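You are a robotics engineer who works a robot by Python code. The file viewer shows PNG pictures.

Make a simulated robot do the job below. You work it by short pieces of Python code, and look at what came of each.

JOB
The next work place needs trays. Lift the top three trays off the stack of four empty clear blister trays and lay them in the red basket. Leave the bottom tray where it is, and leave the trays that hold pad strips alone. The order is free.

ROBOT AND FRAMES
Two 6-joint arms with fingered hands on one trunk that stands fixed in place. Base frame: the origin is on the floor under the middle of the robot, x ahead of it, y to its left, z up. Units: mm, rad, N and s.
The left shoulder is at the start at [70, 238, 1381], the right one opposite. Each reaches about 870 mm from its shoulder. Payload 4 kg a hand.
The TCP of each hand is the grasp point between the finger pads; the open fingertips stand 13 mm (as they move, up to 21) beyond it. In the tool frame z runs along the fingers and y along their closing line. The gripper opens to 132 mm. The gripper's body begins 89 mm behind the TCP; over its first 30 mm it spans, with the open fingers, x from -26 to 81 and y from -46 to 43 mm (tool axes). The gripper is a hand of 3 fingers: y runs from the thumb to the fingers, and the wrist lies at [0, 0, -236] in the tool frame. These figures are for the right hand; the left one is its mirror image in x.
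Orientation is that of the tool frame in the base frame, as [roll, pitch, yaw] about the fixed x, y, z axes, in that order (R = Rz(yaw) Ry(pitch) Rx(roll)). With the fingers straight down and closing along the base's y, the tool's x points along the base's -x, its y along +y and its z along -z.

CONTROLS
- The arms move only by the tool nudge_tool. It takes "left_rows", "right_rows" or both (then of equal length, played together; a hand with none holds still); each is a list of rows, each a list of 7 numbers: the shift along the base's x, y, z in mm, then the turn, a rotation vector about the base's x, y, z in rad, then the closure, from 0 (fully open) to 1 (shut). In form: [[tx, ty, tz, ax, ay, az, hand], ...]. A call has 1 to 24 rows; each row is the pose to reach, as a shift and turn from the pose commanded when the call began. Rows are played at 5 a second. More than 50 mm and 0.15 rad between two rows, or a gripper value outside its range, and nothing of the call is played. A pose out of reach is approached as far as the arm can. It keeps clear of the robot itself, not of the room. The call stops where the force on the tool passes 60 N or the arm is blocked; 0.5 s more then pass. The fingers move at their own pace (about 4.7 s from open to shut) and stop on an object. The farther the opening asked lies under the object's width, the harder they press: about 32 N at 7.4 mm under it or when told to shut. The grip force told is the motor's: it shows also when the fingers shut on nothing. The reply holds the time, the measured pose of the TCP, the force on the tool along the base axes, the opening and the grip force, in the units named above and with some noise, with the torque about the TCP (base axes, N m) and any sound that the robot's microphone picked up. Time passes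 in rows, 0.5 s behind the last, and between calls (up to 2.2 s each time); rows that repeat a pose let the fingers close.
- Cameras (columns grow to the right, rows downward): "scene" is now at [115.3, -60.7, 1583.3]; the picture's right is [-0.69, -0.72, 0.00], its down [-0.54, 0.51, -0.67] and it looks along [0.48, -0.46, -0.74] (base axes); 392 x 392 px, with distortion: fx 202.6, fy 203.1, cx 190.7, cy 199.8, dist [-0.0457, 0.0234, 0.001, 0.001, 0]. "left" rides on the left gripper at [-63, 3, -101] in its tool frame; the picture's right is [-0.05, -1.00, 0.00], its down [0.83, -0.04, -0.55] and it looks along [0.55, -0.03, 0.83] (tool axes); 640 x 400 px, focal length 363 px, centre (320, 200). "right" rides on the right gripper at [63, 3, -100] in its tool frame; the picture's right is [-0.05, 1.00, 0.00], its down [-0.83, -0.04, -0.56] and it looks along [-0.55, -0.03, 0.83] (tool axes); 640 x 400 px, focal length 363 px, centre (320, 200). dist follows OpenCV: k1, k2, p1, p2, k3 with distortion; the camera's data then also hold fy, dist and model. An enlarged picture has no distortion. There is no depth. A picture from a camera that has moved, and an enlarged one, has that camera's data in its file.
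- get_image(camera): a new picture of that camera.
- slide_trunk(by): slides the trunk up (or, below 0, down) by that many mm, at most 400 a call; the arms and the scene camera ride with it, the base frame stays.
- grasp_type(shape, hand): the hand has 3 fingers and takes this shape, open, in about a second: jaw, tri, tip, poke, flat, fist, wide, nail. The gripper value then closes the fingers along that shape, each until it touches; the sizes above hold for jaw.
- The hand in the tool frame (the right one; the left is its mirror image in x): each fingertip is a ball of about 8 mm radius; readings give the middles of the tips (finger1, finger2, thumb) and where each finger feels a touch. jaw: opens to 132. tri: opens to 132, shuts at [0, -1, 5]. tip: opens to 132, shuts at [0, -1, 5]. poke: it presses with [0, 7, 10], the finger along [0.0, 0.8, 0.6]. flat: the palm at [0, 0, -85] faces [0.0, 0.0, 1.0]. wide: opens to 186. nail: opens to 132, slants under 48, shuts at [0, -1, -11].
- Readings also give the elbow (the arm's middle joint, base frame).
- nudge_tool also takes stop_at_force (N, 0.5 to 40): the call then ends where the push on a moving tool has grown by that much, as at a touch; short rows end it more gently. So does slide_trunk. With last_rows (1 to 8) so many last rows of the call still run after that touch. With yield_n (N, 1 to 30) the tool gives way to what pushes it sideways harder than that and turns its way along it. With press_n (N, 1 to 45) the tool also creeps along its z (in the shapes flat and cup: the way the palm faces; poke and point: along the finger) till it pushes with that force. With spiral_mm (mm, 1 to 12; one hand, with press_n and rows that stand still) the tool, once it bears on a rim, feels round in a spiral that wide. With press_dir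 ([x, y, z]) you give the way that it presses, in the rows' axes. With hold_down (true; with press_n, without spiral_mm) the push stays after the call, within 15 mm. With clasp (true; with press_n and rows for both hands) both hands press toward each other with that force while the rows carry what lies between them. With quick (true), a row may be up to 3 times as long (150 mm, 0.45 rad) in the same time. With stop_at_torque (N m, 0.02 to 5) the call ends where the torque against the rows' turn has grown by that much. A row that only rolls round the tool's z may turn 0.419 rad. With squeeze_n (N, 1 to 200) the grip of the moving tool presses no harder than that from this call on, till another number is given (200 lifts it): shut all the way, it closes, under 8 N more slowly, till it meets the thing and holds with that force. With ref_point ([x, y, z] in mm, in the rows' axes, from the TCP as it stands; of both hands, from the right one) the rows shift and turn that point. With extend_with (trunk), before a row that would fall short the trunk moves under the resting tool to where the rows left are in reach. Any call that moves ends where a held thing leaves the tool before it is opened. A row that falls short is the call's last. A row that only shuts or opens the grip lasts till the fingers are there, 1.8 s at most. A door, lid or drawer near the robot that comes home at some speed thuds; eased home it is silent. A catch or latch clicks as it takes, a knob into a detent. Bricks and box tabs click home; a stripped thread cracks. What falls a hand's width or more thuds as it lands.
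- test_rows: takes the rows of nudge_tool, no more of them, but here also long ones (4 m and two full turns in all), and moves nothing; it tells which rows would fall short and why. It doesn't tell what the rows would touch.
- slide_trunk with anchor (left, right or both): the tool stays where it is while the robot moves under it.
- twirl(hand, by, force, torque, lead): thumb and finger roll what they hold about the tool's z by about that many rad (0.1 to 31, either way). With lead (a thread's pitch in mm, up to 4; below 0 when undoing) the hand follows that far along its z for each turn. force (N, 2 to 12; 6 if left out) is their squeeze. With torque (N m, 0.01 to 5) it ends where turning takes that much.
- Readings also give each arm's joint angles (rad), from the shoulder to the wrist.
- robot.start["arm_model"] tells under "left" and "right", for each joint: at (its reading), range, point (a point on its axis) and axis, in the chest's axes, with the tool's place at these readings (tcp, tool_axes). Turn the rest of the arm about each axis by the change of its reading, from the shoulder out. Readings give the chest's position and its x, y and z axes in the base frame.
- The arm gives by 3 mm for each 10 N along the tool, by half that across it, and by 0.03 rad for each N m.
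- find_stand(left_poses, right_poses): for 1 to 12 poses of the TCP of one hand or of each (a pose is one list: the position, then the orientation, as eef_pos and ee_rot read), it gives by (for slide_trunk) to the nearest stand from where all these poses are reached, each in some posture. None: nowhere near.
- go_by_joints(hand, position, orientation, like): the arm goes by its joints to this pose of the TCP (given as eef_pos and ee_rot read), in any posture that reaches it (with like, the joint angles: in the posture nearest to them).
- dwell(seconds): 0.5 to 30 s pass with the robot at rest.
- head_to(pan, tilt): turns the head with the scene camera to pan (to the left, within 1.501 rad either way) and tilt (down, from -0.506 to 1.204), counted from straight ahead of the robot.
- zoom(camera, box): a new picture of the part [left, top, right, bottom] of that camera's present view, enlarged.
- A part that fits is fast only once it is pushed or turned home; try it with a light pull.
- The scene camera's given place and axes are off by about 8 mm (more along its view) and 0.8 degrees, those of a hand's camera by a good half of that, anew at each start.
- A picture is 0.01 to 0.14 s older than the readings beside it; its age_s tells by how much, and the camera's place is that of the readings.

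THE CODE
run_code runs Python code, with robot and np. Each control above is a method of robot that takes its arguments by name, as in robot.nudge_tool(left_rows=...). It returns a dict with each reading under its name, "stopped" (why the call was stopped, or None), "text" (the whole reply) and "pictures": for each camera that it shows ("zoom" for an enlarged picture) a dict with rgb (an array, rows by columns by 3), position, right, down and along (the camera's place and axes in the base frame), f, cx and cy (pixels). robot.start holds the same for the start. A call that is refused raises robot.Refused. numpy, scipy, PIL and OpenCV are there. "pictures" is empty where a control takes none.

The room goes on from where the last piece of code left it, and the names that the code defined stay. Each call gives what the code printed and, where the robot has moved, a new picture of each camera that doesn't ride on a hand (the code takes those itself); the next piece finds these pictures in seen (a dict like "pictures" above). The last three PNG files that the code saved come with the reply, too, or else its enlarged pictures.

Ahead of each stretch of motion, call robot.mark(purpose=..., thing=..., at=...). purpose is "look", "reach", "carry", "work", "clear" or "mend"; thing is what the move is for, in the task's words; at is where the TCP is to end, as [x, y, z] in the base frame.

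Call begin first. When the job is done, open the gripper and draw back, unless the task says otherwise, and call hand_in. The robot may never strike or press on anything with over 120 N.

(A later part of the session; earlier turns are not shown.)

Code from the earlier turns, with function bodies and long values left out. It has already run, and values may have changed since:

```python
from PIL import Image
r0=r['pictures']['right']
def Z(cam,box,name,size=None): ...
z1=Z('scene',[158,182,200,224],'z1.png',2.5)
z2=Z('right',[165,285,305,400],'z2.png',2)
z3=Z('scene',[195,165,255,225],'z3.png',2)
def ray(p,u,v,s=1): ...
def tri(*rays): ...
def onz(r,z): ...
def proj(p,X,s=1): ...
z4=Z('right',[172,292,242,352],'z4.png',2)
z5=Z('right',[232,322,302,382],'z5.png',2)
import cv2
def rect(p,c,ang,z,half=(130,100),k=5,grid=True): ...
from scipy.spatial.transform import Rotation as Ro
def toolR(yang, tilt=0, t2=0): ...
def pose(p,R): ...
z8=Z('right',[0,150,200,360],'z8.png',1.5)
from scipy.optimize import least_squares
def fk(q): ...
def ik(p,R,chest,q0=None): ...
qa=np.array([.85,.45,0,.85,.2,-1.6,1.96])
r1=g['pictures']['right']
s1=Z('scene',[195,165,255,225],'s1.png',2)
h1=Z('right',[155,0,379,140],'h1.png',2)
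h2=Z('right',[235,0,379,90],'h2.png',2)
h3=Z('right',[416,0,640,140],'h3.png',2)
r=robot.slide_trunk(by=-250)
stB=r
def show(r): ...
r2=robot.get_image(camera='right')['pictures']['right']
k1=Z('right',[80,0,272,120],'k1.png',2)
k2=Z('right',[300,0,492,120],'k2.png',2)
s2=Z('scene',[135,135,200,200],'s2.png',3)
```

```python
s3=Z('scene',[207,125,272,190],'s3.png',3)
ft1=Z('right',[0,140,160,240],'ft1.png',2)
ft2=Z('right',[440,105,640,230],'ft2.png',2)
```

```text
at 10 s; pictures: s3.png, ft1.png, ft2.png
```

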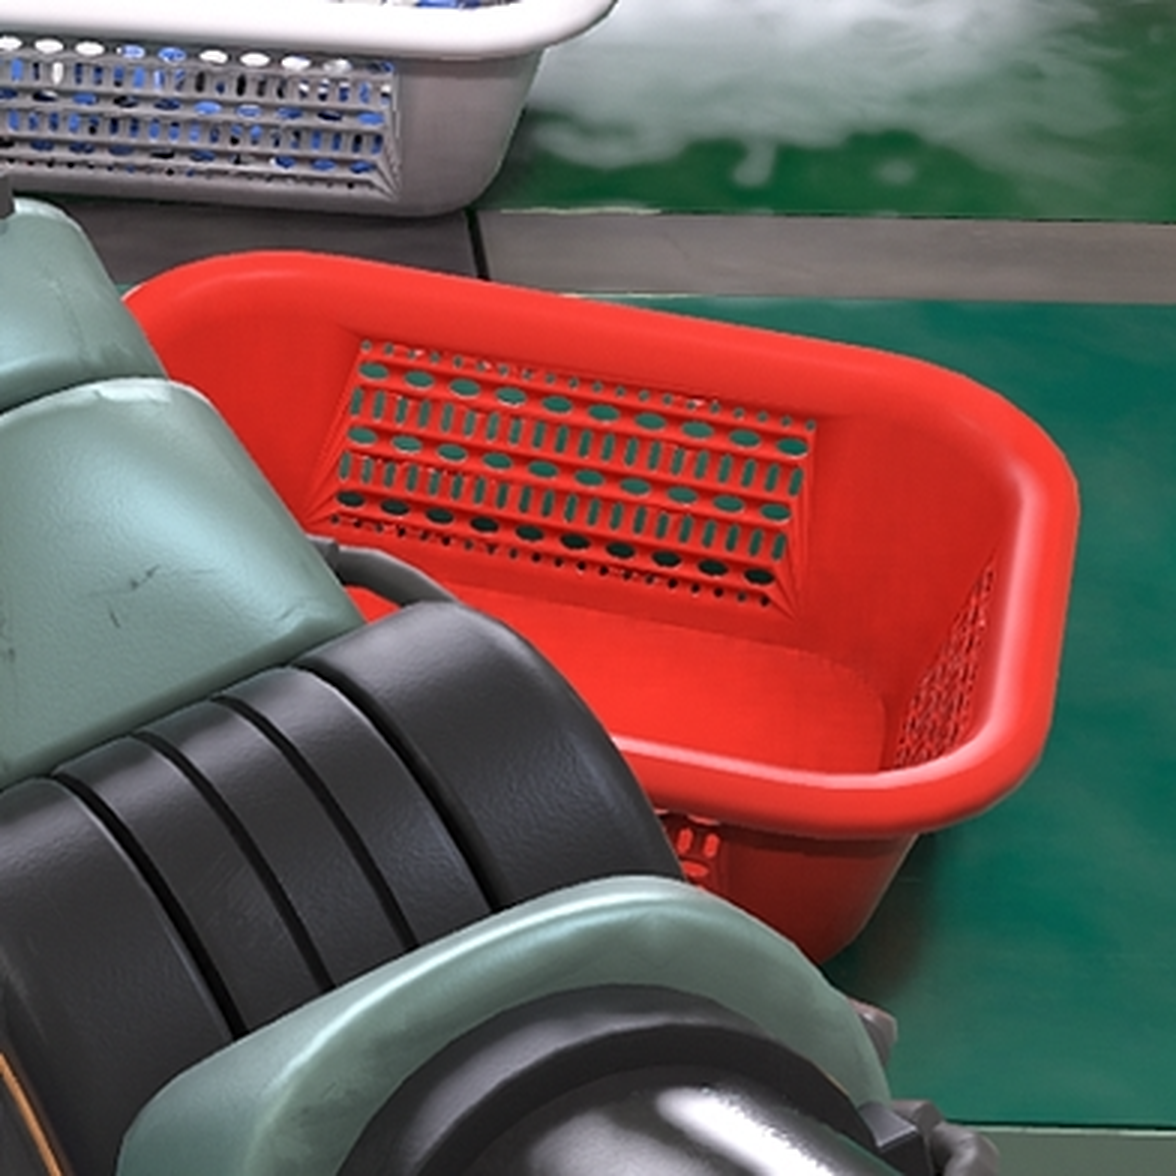

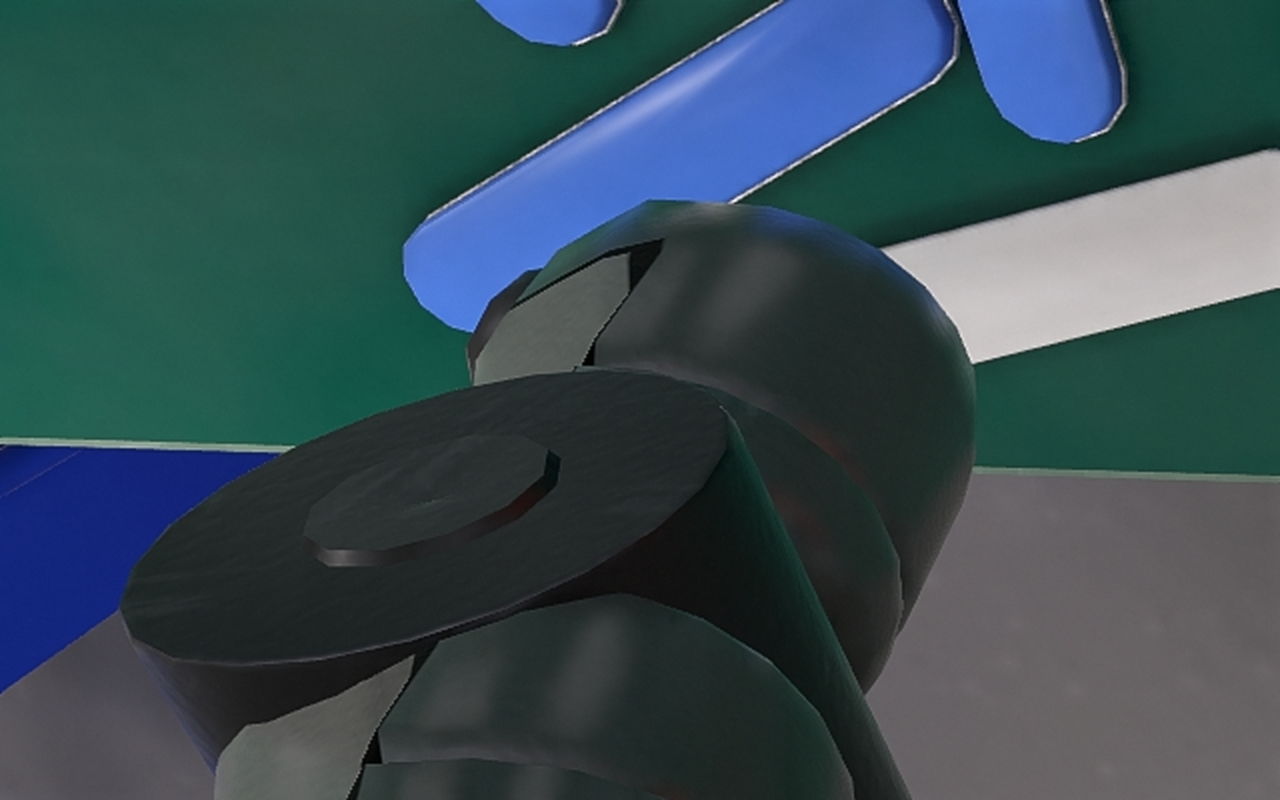

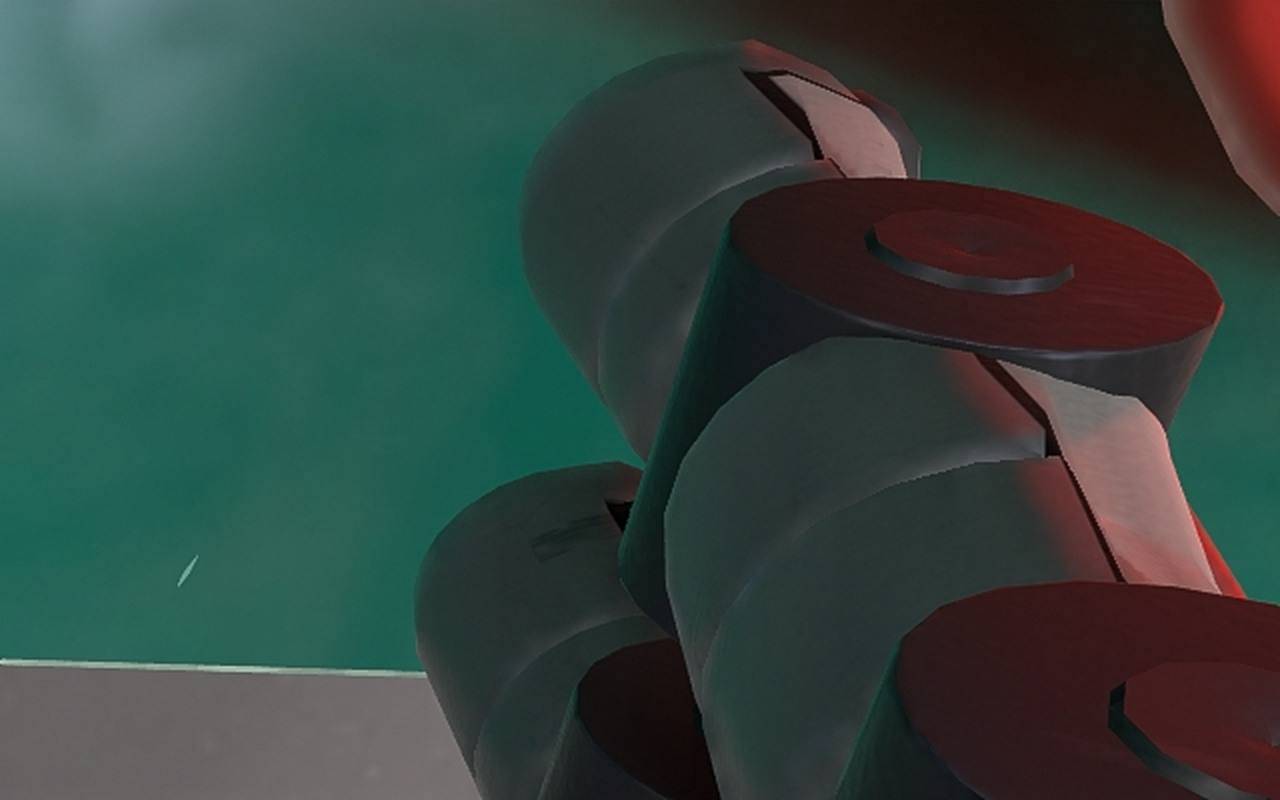

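```python
def whitec(p,u,v,s):
    a=p['rgb'].astype(int); m=((a[...,0]>140)&(a[...,1]>140)).astype('u1')
    n,lab=cv2.connectedComponents(m); L=lab[int(v/s),int(u/s)]
    ys,xs=np.nonzero(lab==L)
    o=np.array(p['position']); d=p['along']+np.outer((xs+.5-p['cx'])/p['f'],p['right'])+np.outer((ys+.5-p['cy'])/p['f'],p['down'])
    t=(759-o[2])/d[:,2]; X=o+d*t[:,None]; w=t**3
    c=(X*w[:,None]).sum(0)/w.sum()
    return tuple(proj(p,c,s))
V={'z2':(z2,2,'h',0),'z4':(z4,2,'h',0),'z5':(z5,2,'h',0),'r0':(r0,1,'h',0),'h1':(h1,2,'h',1),'h2':(h2,2,'h',1),'h3':(h3,2,'h',1),'r1':(r1,2,'h',1),
'k1':(k1,2,'h',2),'k2':(k2,2,'h',2),'r2':(r2,2,'h',2),'ft1':(ft1,2,'h',2),'ft2':(ft2,2,'h',2),'z1':(z1,2.5,'s',3),'z3':(z3,2,'s',3),'s2':(s2,3,'s',4),'s3':(s3,3,'s',4),'s1':(s1,2,'s',3),'z8':(z8,1.5,'h',0)}
OBS={'FLt':[('h2',208,318),('z5',592,568),('k1',654,238),('z1',241,480)],
'NLt':[('h2',233,543),('z5',735,447),('k1',724,599),('z1',238,569)],
'FRt':[('h2',1126,269),('z4',372,532),('k2',720,157)],
'NRt':[('h2',1127,495),('z4',499,389),('k2',701,527)],
'NLb':[('h2',257,552),('z5',747,316),('k1',796,604),('z1',247,614),('s2',525,679)],
'FLb':[('h2',230,336),('k1',730,268),('z1',250,525)],
'NRb':[('z4',526,269),('k2',688,509),('h2',1127,491)],
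'speck':[('h3',533,651),('ft2',188,571),('z3',424,697)],
'W1':[(n,*whitec(V[n][0],u,v,V[n][1])) for n,u,v in [('h1',405,608),('s2',290,830),('r0',328,341)]],
'W2':[(n,*whitec(V[n][0],u,v,V[n][1])) for n,u,v in [('h1',262,322),('s2',230,672),('z2',1192,565),('r2',135,155)]],
'estop':[('r1',584,605),('r2',569,727)],'pwr':[('r1',688.5,525),('r2',698.5,635)]}
print(OBS['W1'],OBS['W2'])
def TR(st): return np.array(st['right_eef_pos']),Ro.from_euler('xyz',st['right_ee_rot']).as_matrix()
PB,RB=TR(stB); tipsB=np.array(stB['right_fingertips'])@RB.T+PB
SIL=[('ft1',tipsB[2],0,[(700,201),(765,208),(830,225),(880,248),(925,285),(960,330),(975,385),(974,440)]),
('ft2',tipsB[0],1,[(700,48),(650,60),(600,85),(560,120),(532,160),(521,210),(524,270)]),
('ft2',tipsB[1],1,[(580,465),(520,478),(470,505),(435,540),(416,585),(416,630)])]
def corr(p,e,ev=np.zeros(6)):
    C=np.c_[p['right'],p['down'],p['along']]
    U,_,Vt=np.linalg.svd(C);C=U@Vt
    C2=C@Ro.from_rotvec(e[3:]+ev[3:]).as_matrix()
    q=dict(p);q['position']=p['position']+C@(e[:3]+ev[:3]);q['right'],q['down'],q['along']=C2.T
    return q
def BA(nv):
    names=list(OBS)
    def cam(x,n):
        p,s,k,i=V[n]; return corr(p,x[:6] if k=='h' else x[6:12],x[14+6*i:20+6*i]),s
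    def f(x):
        res=[x[:3]/3,x[3:6]/.008,x[6:9]/7,x[9:12]/.012,(x[12:14]-[9,8.3])/.7]
        for i in range(nv): res+=[x[14+6*i:17+6*i]/.6,x[17+6*i:20+6*i]/.002]
        P=x[14+6*nv:].reshape(-1,3); C={n:cam(x,n) for n in V}
        for X,n in zip(P,names):
            for vn,u,v in OBS[n]:
                q,s=C[vn]; res.append((proj(q,X,s)-[u,v])/2)
        for vn,c,ri,pts in SIL:
            q,s=C[vn]
            for u,v in pts:
                o,d=ray(q,u,v,s); res.append([(np.linalg.norm(np.cross(c-o,d))-x[12+ri])/.6])
        zt=P[:4,2]; res.append((zt-zt.mean())/.2)
        return np.concatenate(res)
    x0=np.r_[np.zeros(12),9,8.3,np.zeros(6*nv),np.concatenate([tri(*[ray(V[vn][0],u,v,V[vn][1]) for vn,u,v in OBS[n]])[0] for n in names])]
    s=least_squares(f,x0,x_scale='jac'); x=s.x
    sd=np.sqrt(np.diag(np.linalg.inv(s.jac.T@s.jac)))
    print('cost',2*s.cost,len(s.fun)-len(x)); print('hand',x[:3],np.degrees(x[3:6]),'scene',x[6:9],np.degrees(x[9:12]),'r',x[12:14])
    for i in range(nv): print(i,x[14+6*i:17+6*i],np.degrees(x[17+6*i:20+6*i]))
    P=dict(zip(names,x[14+6*nv:].reshape(-1,3)))
    for j,n in enumerate(names): print(n,P[n],sd[14+6*nv+3*j:17+6*nv+3*j])
    return x,P,{n:cam(x,n) for n in V}
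X,P,C=BA(5)
```

```text
[('h1', np.float64(403.56541880943723), np.float64(608.7274696983054)), ('s2', np.float64(290.1242716095169), np.float64(830.7558345069201)), ('r0', np.float64(318.25307904177663), np.float64(351.36797861487105))] [('h1', np.float64(264.6029633033628), np.float64(326.6092460607425)), ('s2', np.float64(229.37251025017497), np.float64(670.9047315050772)), ('z2', np.float64(1191.4610935824003), np.float64(567.9753837979052)), ('r2', np.float64(138.7362356282917), np.float64(160.50464204942628))]
cost 31374.840071245373 67
hand [-15.06  13.4   16.86] [ 4.13  3.1  -1.84] scene [-149.25 -248.75 -203.59] [-13.11   9.33  18.1 ] r [ 5.02 16.72]
0 [-4.83  6.19 -4.13] [-2.13 -2.02 -0.52]
1 [18.46 -9.71  6.44] [-1.37 -3.28  0.32]
2 [-14.23   4.06  -1.63] [3.75 5.49 0.09]
3 [-0.83 -4.88 -1.66] [1.64 0.35 1.61]
4 [-0.26  3.06  0.17] [-2.   -0.09 -1.11]
FLt [ 727.05 -466.68  767.89] [0.46 0.63 1.01]
NLt [ 706.5  -451.22  767.79] [0.41 0.58 1.  ]
FRt [ 659.12 -559.21  768.11] [0.58 0.58 1.  ]
NRt [ 638.   -542.63  768.36] [0.55 0.53 0.99]
NLb [ 704.48 -451.79  752.16] [0.45 0.59 1.05]
FLb [ 727.24 -466.37  744.84] [0.56 0.66 1.67]
NRb [ 637.35 -544.85  755.4 ] [0.57 0.54 1.01]
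speck [ 320.74 -672.79  381.61] [2.27 2.01 4.85]
W1 [ 707.66 -377.54  754.91] [0.63 0.76 1.52]
W2 [ 756.36 -402.47  752.73] [0.64 0.75 1.17]
estop [-195.73  328.   -378.84] [42.86 40.99 71.73]
pwr [ 123.08 -205.34  152.94] [18.29 10.09 30.15]
at 10 s; pictures: none, as the robot has not moved
```

```python
del OBS['speck']; OBS['W1']=OBS['W1'][:2]
X,P,C=BA(5)
for n in OBS: print(n,[(vn,np.round(proj(C[vn][0],P[n],C[vn][1])-[u,v],1).tolist()) for vn,u,v in OBS[n]])
```

```text
cost 19.385711658663666 62
hand [0.28 1.46 2.13] [ 0.46  0.15 -0.18] scene [ 1.35 -1.78 -8.49] [ 0.28 -0.39 -0.17] r [8.84 8.1 ]
0 [-0.03  0.07  0.16] [ 0.01 -0.04 -0.01]
1 [ 0.09 -0.14 -0.22] [0.06 0.05 0.  ]
2 [-0.05  0.13  0.14] [-0.05 -0.01 -0.01]
3 [-0.01  0.01  0.01] [-0.01 -0.01 -0.01]
4 [ 0.02 -0.02 -0.07] [0.02 0.   0.  ]
FLt [ 724.26 -466.27  769.57] [0.5  0.67 1.01]
NLt [ 703.7  -448.81  769.59] [0.46 0.63 1.  ]
FRt [ 648.   -555.82  769.52] [0.62 0.52 1.01]
NRt [ 627.59 -538.43  769.52] [0.59 0.46 1.  ]
NLb [ 701.23 -448.4   756.16] [0.48 0.63 1.03]
FLb [ 721.94 -465.45  756.27] [0.54 0.69 1.25]
NRb [ 626.56 -539.52  756.14] [0.6  0.48 1.02]
W1 [ 698.4  -373.94  753.95] [0.66 0.79 1.35]
W2 [ 756.75 -397.07  754.33] [0.68 0.83 1.14]
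estop [153.6  104.05 266.15] [13.87 16.44 21.62]
pwr [ 148.48 -124.04  256.82] [15.14 11.57 23.59]
FLt [('h2', [-1.4, -0.4]), ('z5', [-0.2, 0.2]), ('k1', [0.9, 0.2]), ('z1', [-0.3, 0.5])]
NLt [('h2', [-1.9, -0.6]), ('z5', [-1.1, -0.9]), ('k1', [0.2, 0.7]), ('z1', [-0.0, -0.2])]
FRt [('h2', [0.5, -0.0]), ('z4', [-0.2, 0.3]), ('k2', [-0.3, 0.2])]
NRt [('h2', [-0.4, 0.3]), ('z4', [0.9, 0.5]), ('k2', [1.1, -0.3])]
NLb [('h2', [0.6, 0.6]), ('z5', [1.7, 0.0]), ('k1', [-0.6, -0.8]), ('z1', [1.3, -0.6]), ('s2', [2.5, -0.3])]
FLb [('h2', [1.5, 0.3]), ('k1', [-0.6, -0.3]), ('z1', [-1.0, 0.3])]
NRb [('z4', [-0.4, -0.0]), ('k2', [-0.9, 0.5]), ('h2', [0.9, -0.6])]
W1 [('h1', [0.5, -0.1]), ('s2', [-0.5, -0.1])]
W2 [('h1', [0.2, 0.5]), ('s2', [-1.9, 0.3]), ('z2', [-1.7, 0.0]), ('r2', [0.1, 0.1])]
estop [('r1', [-0.1, -0.0]), ('r2', [0.1, 0.0])]
pwr [('r1', [0.1, -0.0]), ('r2', [-0.1, 0.0])]
at 10 s; pictures: none, as the robot has not moved
```

```python
def R_(n,u,v): return ray(C[n][0],u,v,C[n][1])
ct=np.mean([P[k] for k in ('FLt','NLt','FRt','NRt')],0)
d=P['FLt']+P['NLt']-P['FRt']-P['NRt']; at=np.arctan2(d[1],d[0]); print('top centre',ct,np.degrees(at))
d=P['NLb']-P['NRb']; print('bottom ang',np.degrees(np.arctan2(d[1],d[0])))
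A=np.array([np.cos(at),np.sin(at),0]);B=np.array([-np.sin(at),np.cos(at),0])
def loc(X): return np.array([(X-ct)@A,(X-ct)@B,X[2]])
for n,uv in [('k1',(570,264)),('k1',(626,311)),('k1',(669,537)),('k1',(638,582)),('k2',(812,177)),('k2',(762,228)),('k2',(751,455)),('k2',(791,499))]:
    print(n,uv,loc(onz(R_(n,*uv),769)),loc(onz(R_(n,*uv),763.5)))
for z in (748,750,752):
    print(z,'near bottom rim', loc(onz(R_('z4',900,230),z)),loc(onz(R_('z5',700,95),z)),loc(onz(R_('s2',780,742),z)),loc(onz(R_('h2',700,691),z)), 'edge',loc(onz(R_('ft2',200,662),z))[:2],loc(onz(R_('h1',1000,704),z))[:2],loc(onz(R_('z2',1000,135),z))[:2])
print('strip A',[loc(onz(R_('k1',*uv),750.5)) for uv in [(500,405),(545,418),(573,455),(600,600)]])
Image.fromarray(rect(C['h1'][0],ct,at,769,half=(110,70),k=6)).save('a.png')
cb=(530,-720);ab=np.radians(27)
ims=[rect(C[n][0],cb,ab,752,half=(200,160),k=2) for n in ('r1','s3','s1','r2')]
Image.fromarray(np.vstack([np.hstack(ims[:2]),np.hstack(ims[2:])])).save('b.png')
ims=[rect(C[n][0],cb,ab,825,half=(200,160),k=2) for n in ('r1','s3','z3','r2')]
Image.fromarray(np.vstack([np.hstack(ims[:2]),np.hstack(ims[2:])])).save('c.png')
```

```text
top centre [ 675.89 -502.33  769.55] 49.620950055643256
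bottom ang 50.667228128350125
k1 (570, 264) [ 66.01 -12.   769.  ] [ 68.19 -12.05 763.5 ]
k1 (626, 311) [ 62.38  -8.45 769.  ] [ 64.46  -8.4  763.5 ]
k1 (669, 537) [ 62.52   8.47 769.  ] [ 64.61   8.97 763.5 ]
k1 (638, 582) [ 65.79  11.83 769.  ] [ 67.96  12.43 763.5 ]
k2 (812, 177) [-66.03 -11.7  769.  ] [-67.39 -11.74 763.5 ]
k2 (762, 228) [-62.43  -8.33 769.  ] [-63.69  -8.28 763.5 ]
k2 (751, 455) [-62.53   8.17 769.  ] [-63.79   8.67 763.5 ]
k2 (791, 499) [-65.92  11.68 769.  ] [-67.28  12.27 763.5 ]
748 near bottom rim [-30.87  31.06 748.  ] [ 38.7   33.19 748.  ] [ -4.5   33.28 748.  ] [ -1.2   37.18 748.  ] edge [-112.87  103.54] [-19.32  94.85] [26.7  87.28]
750 near bottom rim [-31.72  33.41 750.  ] [ 37.42  35.52 750.  ] [ -4.58  35.59 750.  ] [ -1.25  36.98 750.  ] edge [-112.01  102.53] [-19.3   94.41] [25.49 89.28]
752 near bottom rim [-32.56  35.76 752.  ] [ 36.15  37.86 752.  ] [ -4.66  37.89 752.  ] [ -1.3   36.78 752.  ] edge [-111.15  101.52] [-19.28  93.97] [24.29 91.28]
strip A [array([ 81.93,  -1.37, 750.5 ]), array([ 78.27,  -0.14, 750.5 ]), array([ 76.51,   2.98, 750.5 ]), array([ 76.84,  15.21, 750.5 ])]
at 10 s; pictures: a.png, b.png, c.png
```

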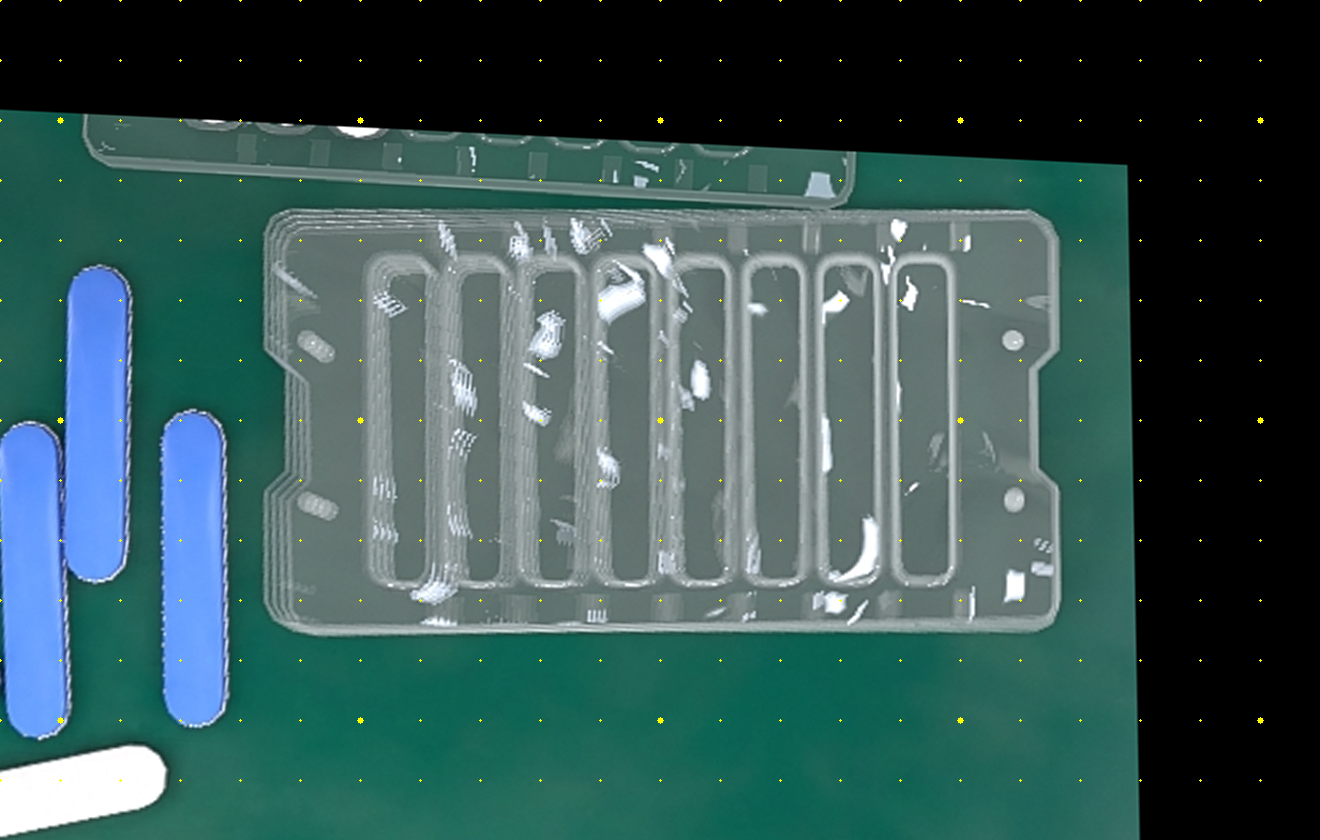

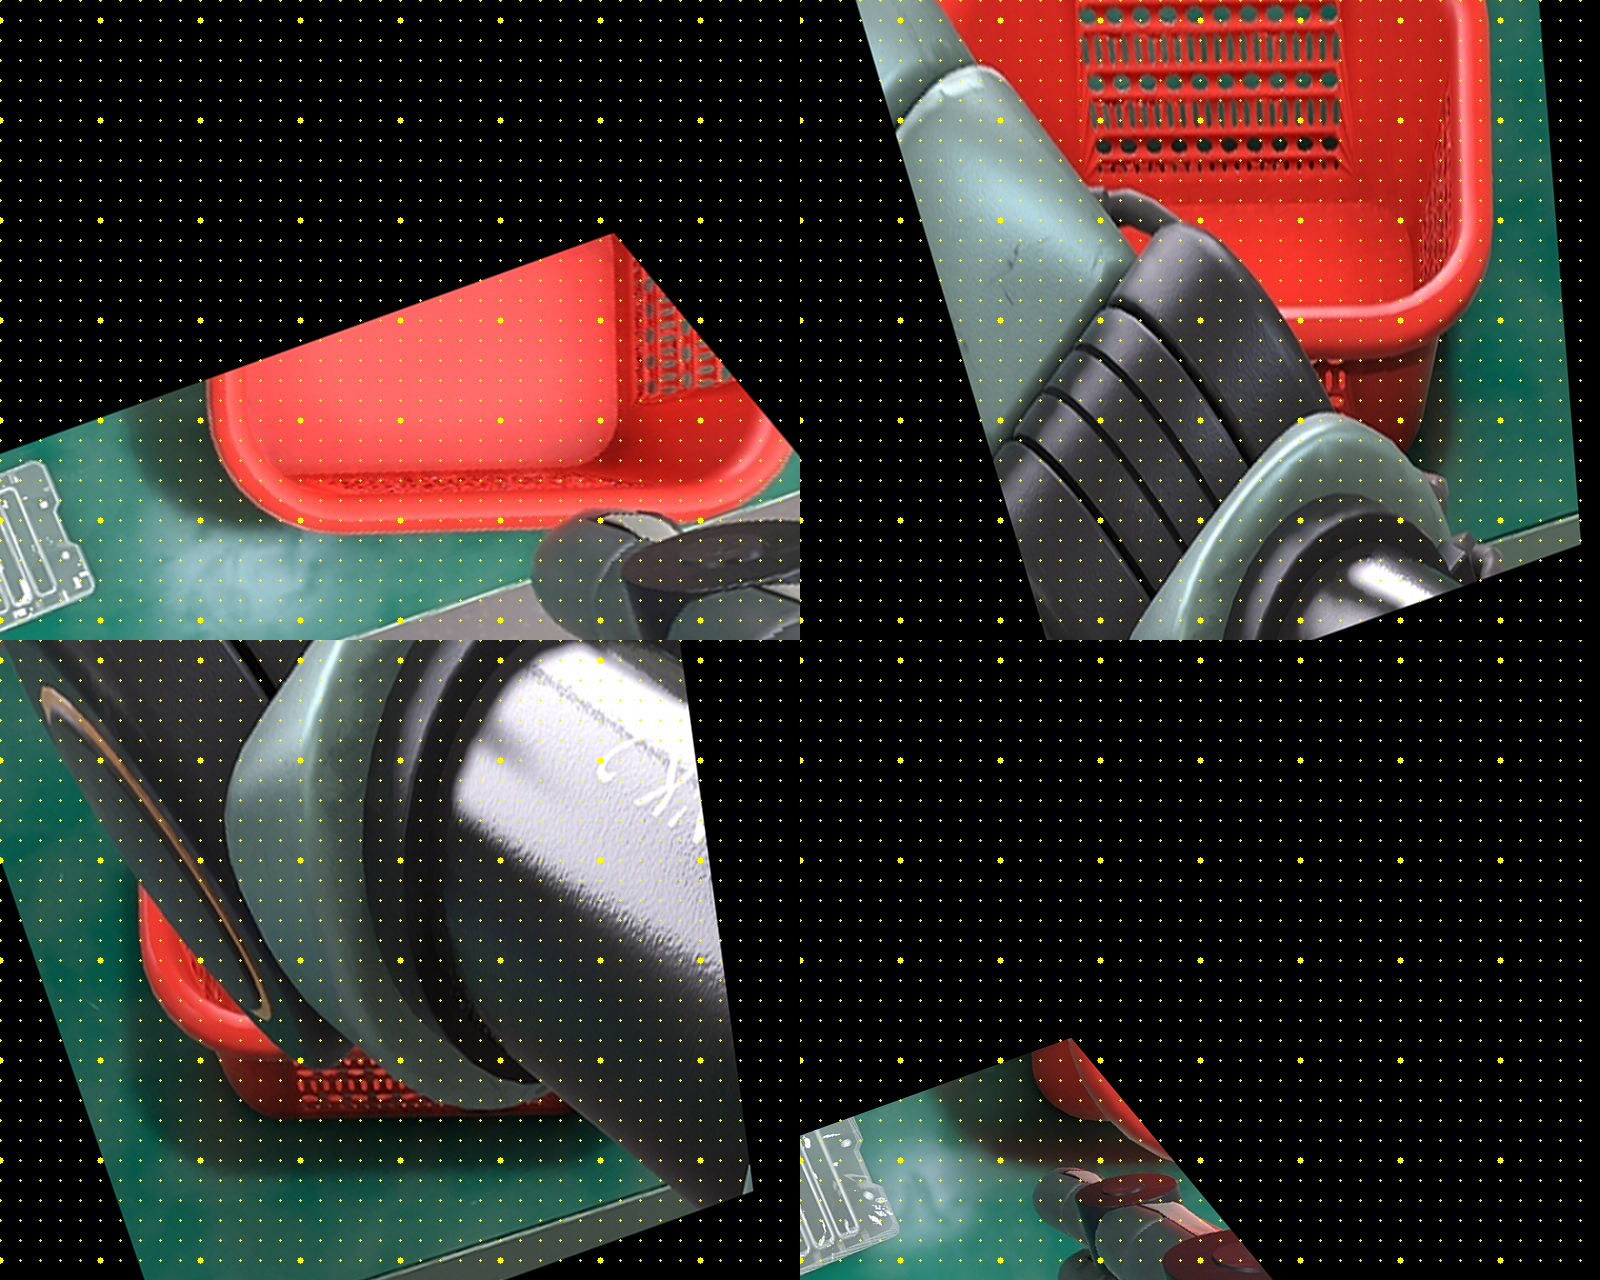

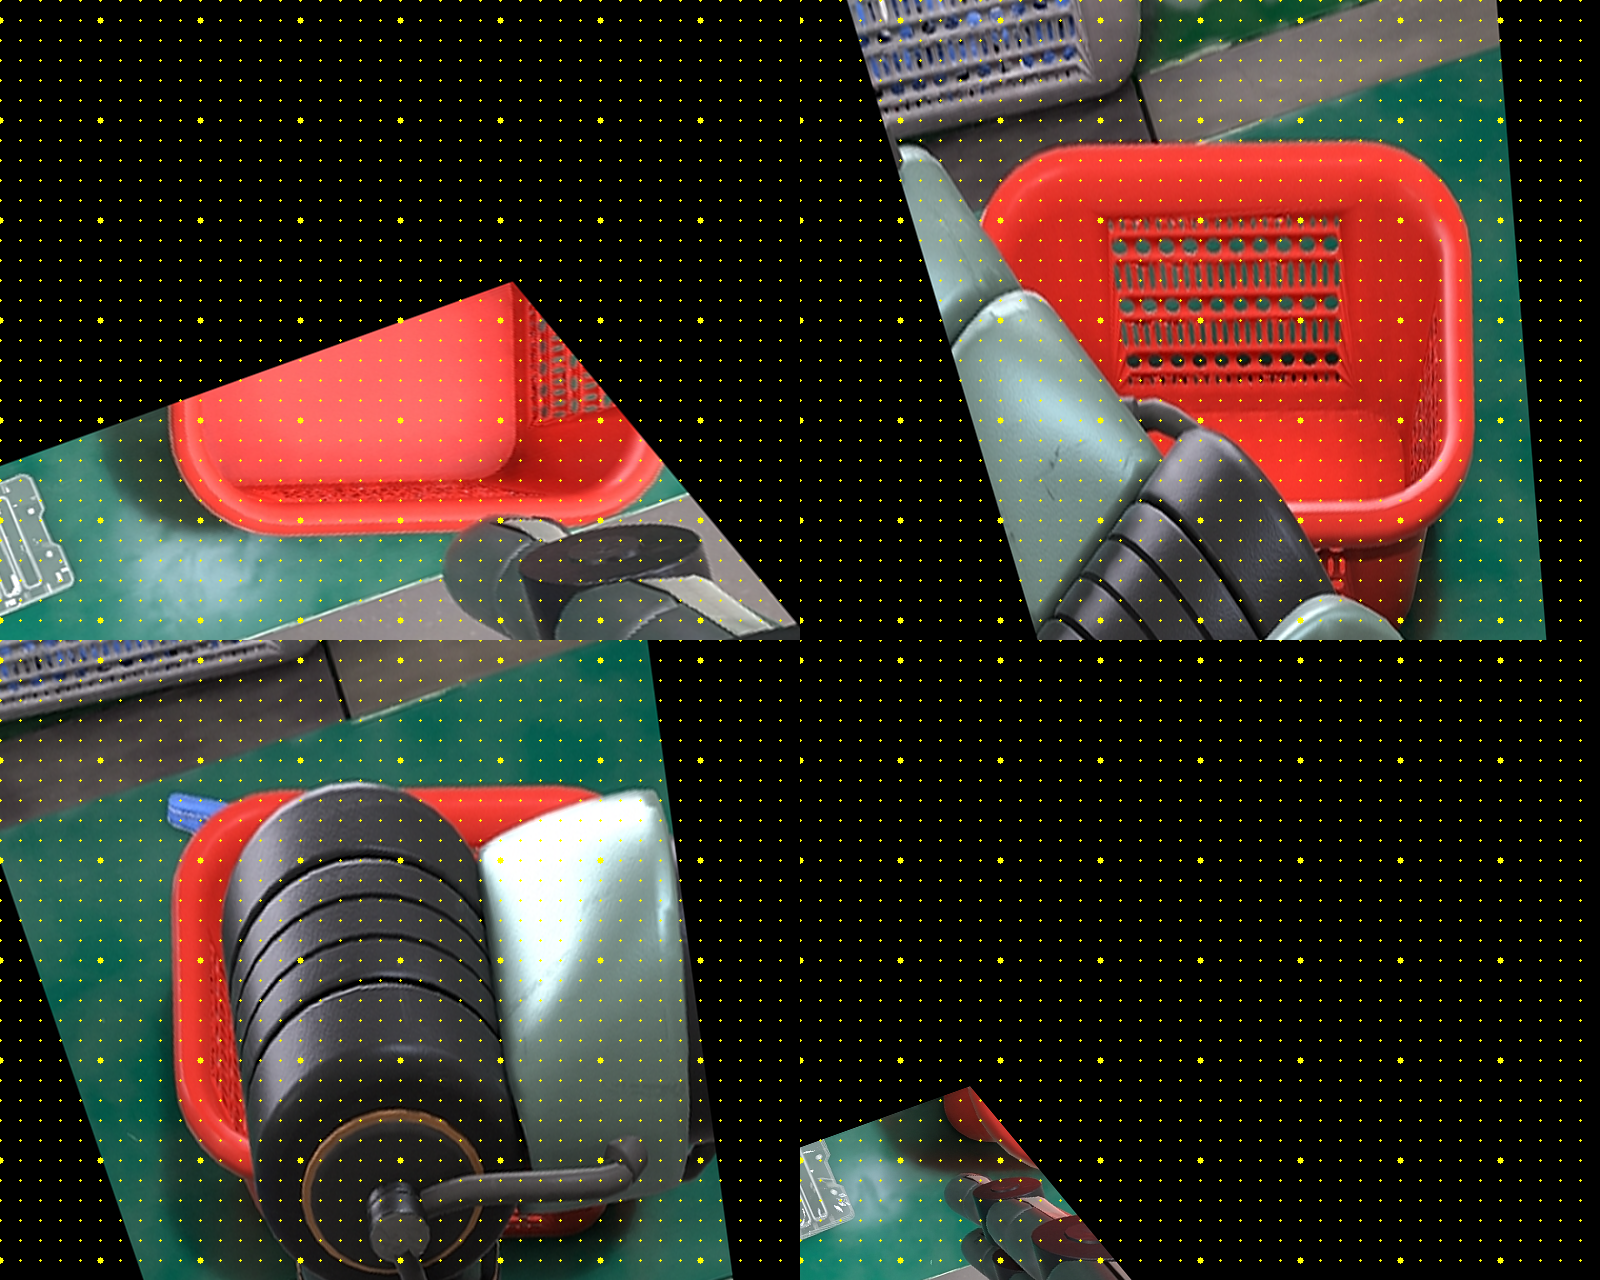

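```python
def toolray(n,u,v):
    o,d=R_(n,u,v); return RB.T@(o-PB),RB.T@d
o,d=toolray('ft1',432,500)
for x in (8,9,10,11,12): print('thumb DIP',o+d*(x-o[0])/d[0])
o,d=toolray('s2',459,322)
for x in (-9,-10,-11,-12): print('thumb DIP scene',o+d*(x-o[0])/d[0])
o,d=toolray('s2',451,364); print('thumb tip scene',o+d*(0-o[0])/d[0])
o,d=toolray('s2',506,212); print('thumb PIP scene',o+d*(-11-o[0])/d[0])
o,d=toolray('ft2',972,248)
for x in (19,20,21,22,23): print('f1 DIP',o+d*(x-o[0])/d[0])
ch=np.array(stB['chest position'])
for t in (8,9,10,12,14):
    q,e,el=ik(np.array([675.5,-502.5,766.]),toolR(np.radians(230),np.radians(t)),ch,qa)
    q3,e3,el=ik(np.array([516,-718,765.]),toolR(np.radians(207.5),np.radians(t)),ch,qa)
    print(t,q,round(e,1),q3,round(e3,1))
s4=Z('scene',[150,130,180,160],'s4.png',2.5)
s5=Z('scene',[0,280,45,325],'s5.png',2.5)
```

```text
thumb DIP [  8.   -72.94 -14.98]
thumb DIP [  9.   -71.47 -16.59]
thumb DIP [ 10.  -70.  -18.2]
thumb DIP [ 11.   -68.53 -19.81]
thumb DIP [ 12.   -67.06 -21.42]
thumb DIP scene [ -9.   -69.55 -17.51]
thumb DIP scene [-10.   -69.4  -18.45]
thumb DIP scene [-11.   -69.26 -19.39]
thumb DIP scene [-12.   -69.12 -20.33]
thumb tip scene [  0.   -74.12   3.33]
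thumb PIP scene [-11.   -55.82 -49.63]
f1 DIP [ 19.    71.3  -15.64]
f1 DIP [ 20.    69.7  -17.66]
f1 DIP [ 21.    68.11 -19.68]
f1 DIP [ 22.    66.52 -21.7 ]
f1 DIP [ 23.    64.93 -23.72]
8 [ 1.25  0.39  0.    0.19  0.08 -1.32  1.89] 2.9 [ 1.05  0.8   0.    0.31  0.32 -1.38  1.91] 0.0
9 [ 1.23  0.39  0.    0.22  0.08 -1.33  1.89] 0.0 [ 0.96  0.81  0.    0.44  0.37 -1.42  1.95] 0.0
10 [ 1.13  0.39  0.    0.4   0.11 -1.4   1.91] 0.0 [ 0.9   0.82  0.    0.52  0.4  -1.43  1.98] 0.0
12 [ 1.04  0.4   0.    0.56  0.12 -1.44  1.94] 0.0 [ 0.81  0.83  0.    0.64  0.44 -1.44  2.03] 0.0
14 [ 0.98  0.4   0.    0.66  0.13 -1.45  1.96] 0.0 [ 0.74  0.84  0.    0.73  0.47 -1.44  2.07] 0.0
at 10 s; pictures: s4.png, s5.png
```

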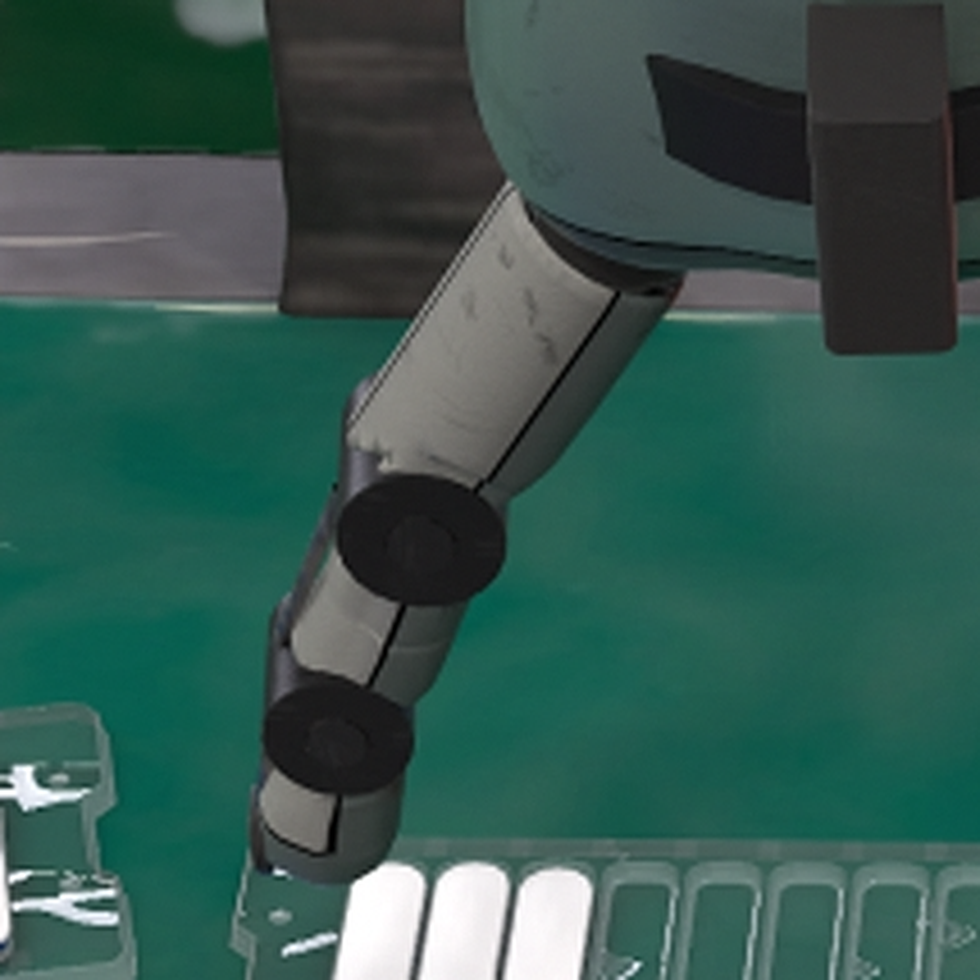

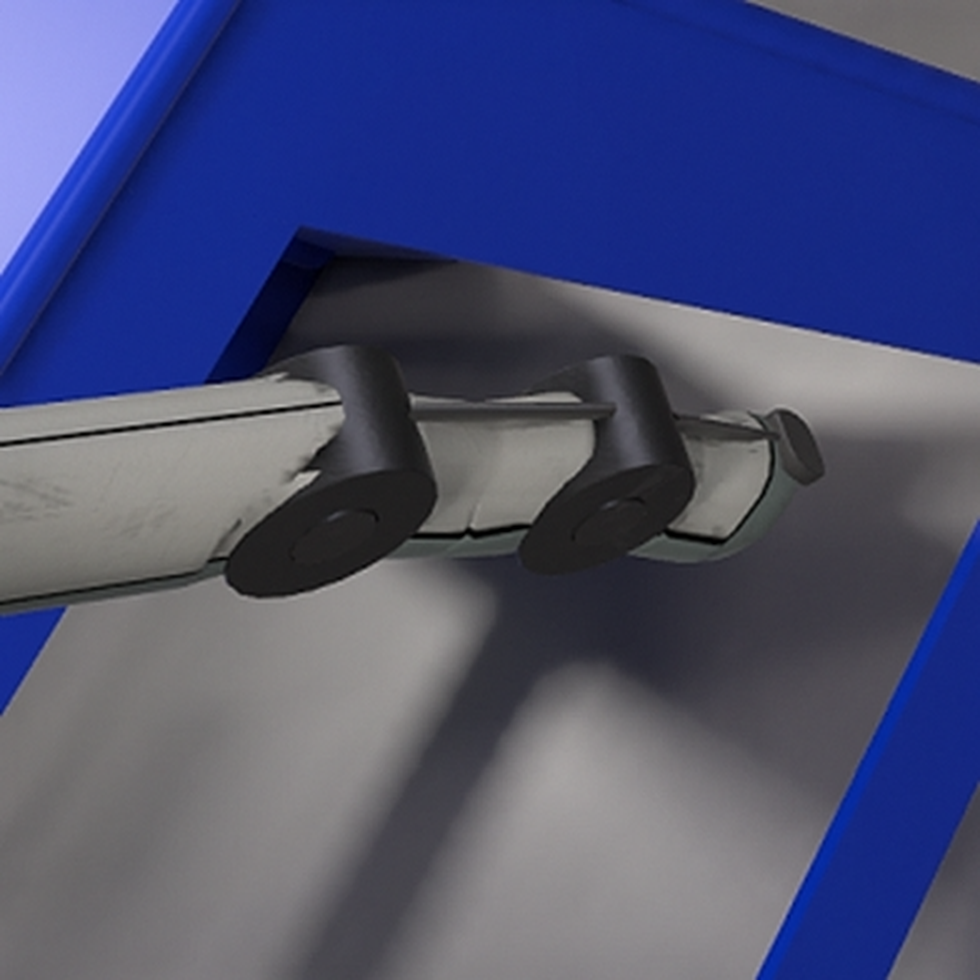

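```python
from scipy.interpolate import PchipInterpolator
st=stB
def rows_to(st,way,Rt,g0,g1,n,rot_span=(0,1),g_span=(0,1),ease=True):
    P0,R0=TR(st); W=np.vstack([P0]+[np.array(w,float) for w in way])
    L=np.r_[0,np.cumsum(np.linalg.norm(np.diff(W,axis=0),axis=1)+1e-6)]; sp=PchipInterpolator(L/L[-1],W)
    rv=np.zeros(3) if Rt is None else Ro.from_matrix(Rt@R0.T).as_rotvec()
    out=[]
    for i in range(1,n+1):
        t=i/n; s=(0.5-0.5*np.cos(np.pi*t)) if ease else t
        a=np.clip((s-rot_span[0])/(rot_span[1]-rot_span[0]),0,1); b=np.clip((t-g_span[0])/(g_span[1]-g_span[0]),0,1)
        out.append([float(v) for v in np.r_[sp(s)-P0,rv*a,g0+(g1-g0)*b]])
    return out
def tips(st):
    P0,R0=TR(st); return np.array(st['right_fingertips'])@R0.T+P0
Rg=toolR(at+np.pi,np.radians(11))
def tcp_for(c,R,tz=5): return np.array(c)-R[:,2]*tz
pg=tcp_for([ct[0],ct[1],769.2],Rg); pre=pg+[0,0,18]
print(pg,pre)
print(robot.test_rows(right_rows=rows_to(st,[pg-[0,0,8]],Rg,0,.24,6))['text'])
Rb=toolR(np.radians(207.5),np.radians(11))
print(robot.test_rows(right_rows=rows_to(st,[[670,-505,865],[520,-712,865],[515,-716,765]],Rb,0,.24,12))['text'])
```

```text
[ 675.16 -501.72  774.11] [ 675.16 -501.72  792.11]
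every row is in reach
right fingertips at the last pose, as now bent (base frame): [[637.0, -567.0, 762.0], [619.0, -552.0, 758.0], [724.0, -446.0, 761.0]]
every row is in reach
right fingertips at the last pose, as now bent (base frame): [[455.0, -762.0, 761.0], [444.0, -741.0, 757.0], [582.0, -683.0, 760.0]]
at 10 s; pictures: scene
```

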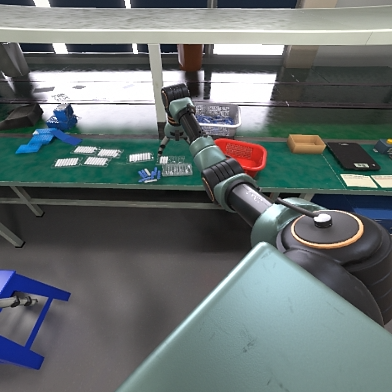

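```python
robot.mark(purpose='reach',thing='top empty blister tray',at=[float(v) for v in pg])
st=robot.grasp_type(shape='wide',hand='right'); show(st)
st=robot.nudge_tool(right_rows=rows_to(st,[pre],Rg,0,.235,7,g_span=(0,.85))); show(st)
print([loc(t) for t in tips(st)])
def cimg(cam='right'):
    p=robot.get_image(camera=cam)['pictures'][cam]; return corr(p,X[:6])
def outline(c,ang,z):
    a=np.array([np.cos(ang),np.sin(ang),0]);b=np.array([-np.sin(ang),np.cos(ang),0])
    h=[(61,-35),(66,-30),(66,-11.8),(62.5,-8.3),(62.5,8.3),(66,11.8),(66,30),(61,35)]
    return [np.array([c[0],c[1],z])+u*a+v*b for u,v in h+[(-u,-v) for u,v in h]]
def overlay(p,name,pts,s=2):
    im=np.array(Image.fromarray(p['rgb']).resize((int(p['rgb'].shape[1]*s),int(p['rgb'].shape[0]*s)),Image.LANCZOS))
    for x in pts:
        u,v=proj(p,x,s); cv2.circle(im,(int(round(u)),int(round(v))),2,(255,0,0),-1)
    Image.fromarray(im).save(name)
r3=cimg(); overlay(r3,'a.png',outline(ct,at,769)+[P[k] for k in ('FLt','NLt','FRt','NRt')]+list(tips(st)))
```

```text
None
time_s: 11.3
right_eef_pos: [643.5, -488.4, 864.9]
right_ee_rot: [3.14, -0.154, -0.703]
right_force: [-0.2, -0.2, 0.0]
right_ft_torque: [-0.03, 0.01, 0.0]
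right_gripper_width: 185.2
right_finger_force: 0.1
right_shape: wide
right_fingertips: [[12.6, 101.7, -12.2], [-11.3, 101.3, -11.3], [0.0, -101.2, -15.0]]
right_joint angles: [0.979, 0.452, 0.0, 0.993, 0.202, -1.862, 1.986]
right_elbow: [325.0, -377.8, 998.0]
chest position: [3.6, -0.4, 1129.1]
None
time_s: 13.1
right_eef_pos: [674.5, -500.6, 792.8]
right_ee_rot: [-3.136, -0.19, -0.707]
right_force: [-0.5, 0.4, 0.4]
right_ft_torque: [-0.01, 0.01, 0.0]
right_gripper_width: 134.1
right_finger_force: 0.1
right_shape: wide
right_fingertips: [[11.9, 76.0, 3.0], [-12.1, 75.9, 3.3], [-0.4, -77.6, 3.0]]
right_joint angles: [1.04, 0.41, 0.0, 0.653, 0.138, -1.545, 1.946]
right_elbow: [342.3, -364.5, 1006.5]
right joints allow a turn about the tool's z of: [1.047, -4.887]
chest position: [3.8, -0.3, 1129.1]
[array([-75.59,  -9.98, 791.68]), array([-75.43,  13.53, 786.86]), array([ 78.04,   1.91, 790.2 ])]
at 13 s; pictures: scene, a.png
```

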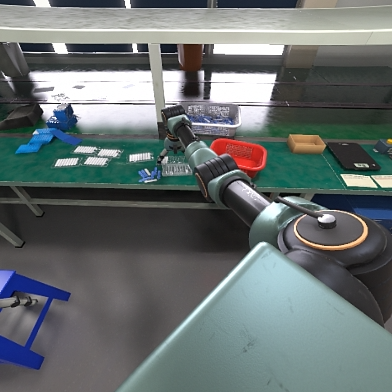

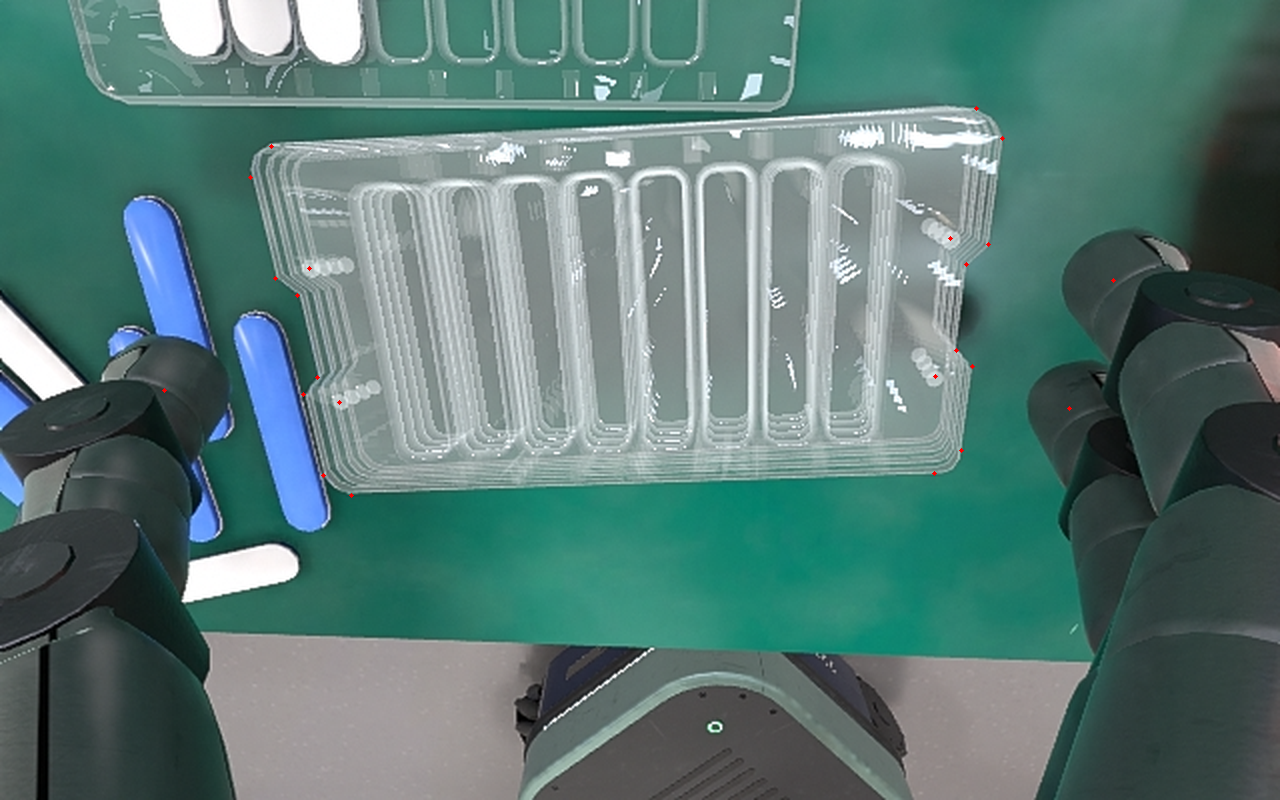

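```python
P0,R0=TR(st)
pg1=P0-1.5*A-1.8*B+[0,0,-18.5]
robot.mark(purpose='reach',thing='top empty blister tray',at=[float(v) for v in pg1])
st=robot.nudge_tool(right_rows=rows_to(st,[pg1],Rg,.217,.217,4,ease=False),stop_at_force=4); show(st)
print([loc(t) for t in tips(st)])
if not st['stopped']:
    st=robot.nudge_tool(right_rows=[[0,0,0,0,0,0,1]],squeeze_n=5); show(st)
    print([loc(t) for t in tips(st)])
r4=cimg(); overlay(r4,'a.png',outline(ct,at,769)+[P[k] for k in ('FLt','NLt','FRt','NRt','NLb','FLb','NRb')]+list(tips(st)))
s6=Z('scene',[152,145,202,195],'s6.png',3)
```

```text
None
time_s: 14.5
right_eef_pos: [674.7, -504.9, 773.7]
right_ee_rot: [3.134, -0.198, -0.706]
right_force: [-0.6, 0.9, -0.4]
right_ft_torque: [0.05, 0.0, 0.03]
right_gripper_width: 143.0
right_finger_force: 0.0
right_shape: wide
right_fingertips: [[12.3, 80.3, 0.9], [-11.4, 80.4, 0.1], [-0.8, -81.5, -0.8]]
right_joint angles: [1.042, 0.403, 0.0, 0.59, 0.122, -1.482, 1.943]
right_elbow: [339.1, -362.9, 1007.0]
right joints allow a turn about the tool's z of: [1.047, -4.887]
chest position: [3.8, -0.4, 1129.1]
[array([-83.04, -12.78, 775.83]), array([-83.11,  10.62, 771.96]), array([ 78.78,  -0.04, 773.72])]
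None
time_s: 16.0
right_eef_pos: [674.7, -504.4, 773.9]
right_ee_rot: [3.135, -0.197, -0.706]
right_force: [0.2, 0.0, 0.7]
right_mean force: [0.05, -0.08, -0.05]
right_ft_torque: [0.02, -0.06, 0.01]
right_gripper_width: 125.0
right_finger_force: 4.5
right_shape: wide
right_fingertips: [[12.2, 70.1, 5.2], [-12.3, 71.0, 4.8], [-0.1, -72.8, 4.3]]
right_touch: [[11.2, 64.9, 9.3], [-12.8, 64.2, 3.9], [-0.4, -65.7, 6.0]]
right_joint angles: [1.04, 0.403, 0.0, 0.593, 0.124, -1.482, 1.943]
right_elbow: [341.2, -362.5, 1007.7]
right joints allow a turn about the tool's z of: [1.047, -4.887]
chest position: [3.6, -0.3, 1129.1]
[array([-72.49, -13.24, 771.64]), array([-73.36,  10.87, 767.24]), array([ 70.43,  -1.36, 769.19])]
at 16 s; pictures: scene, a.png, s6.png
```

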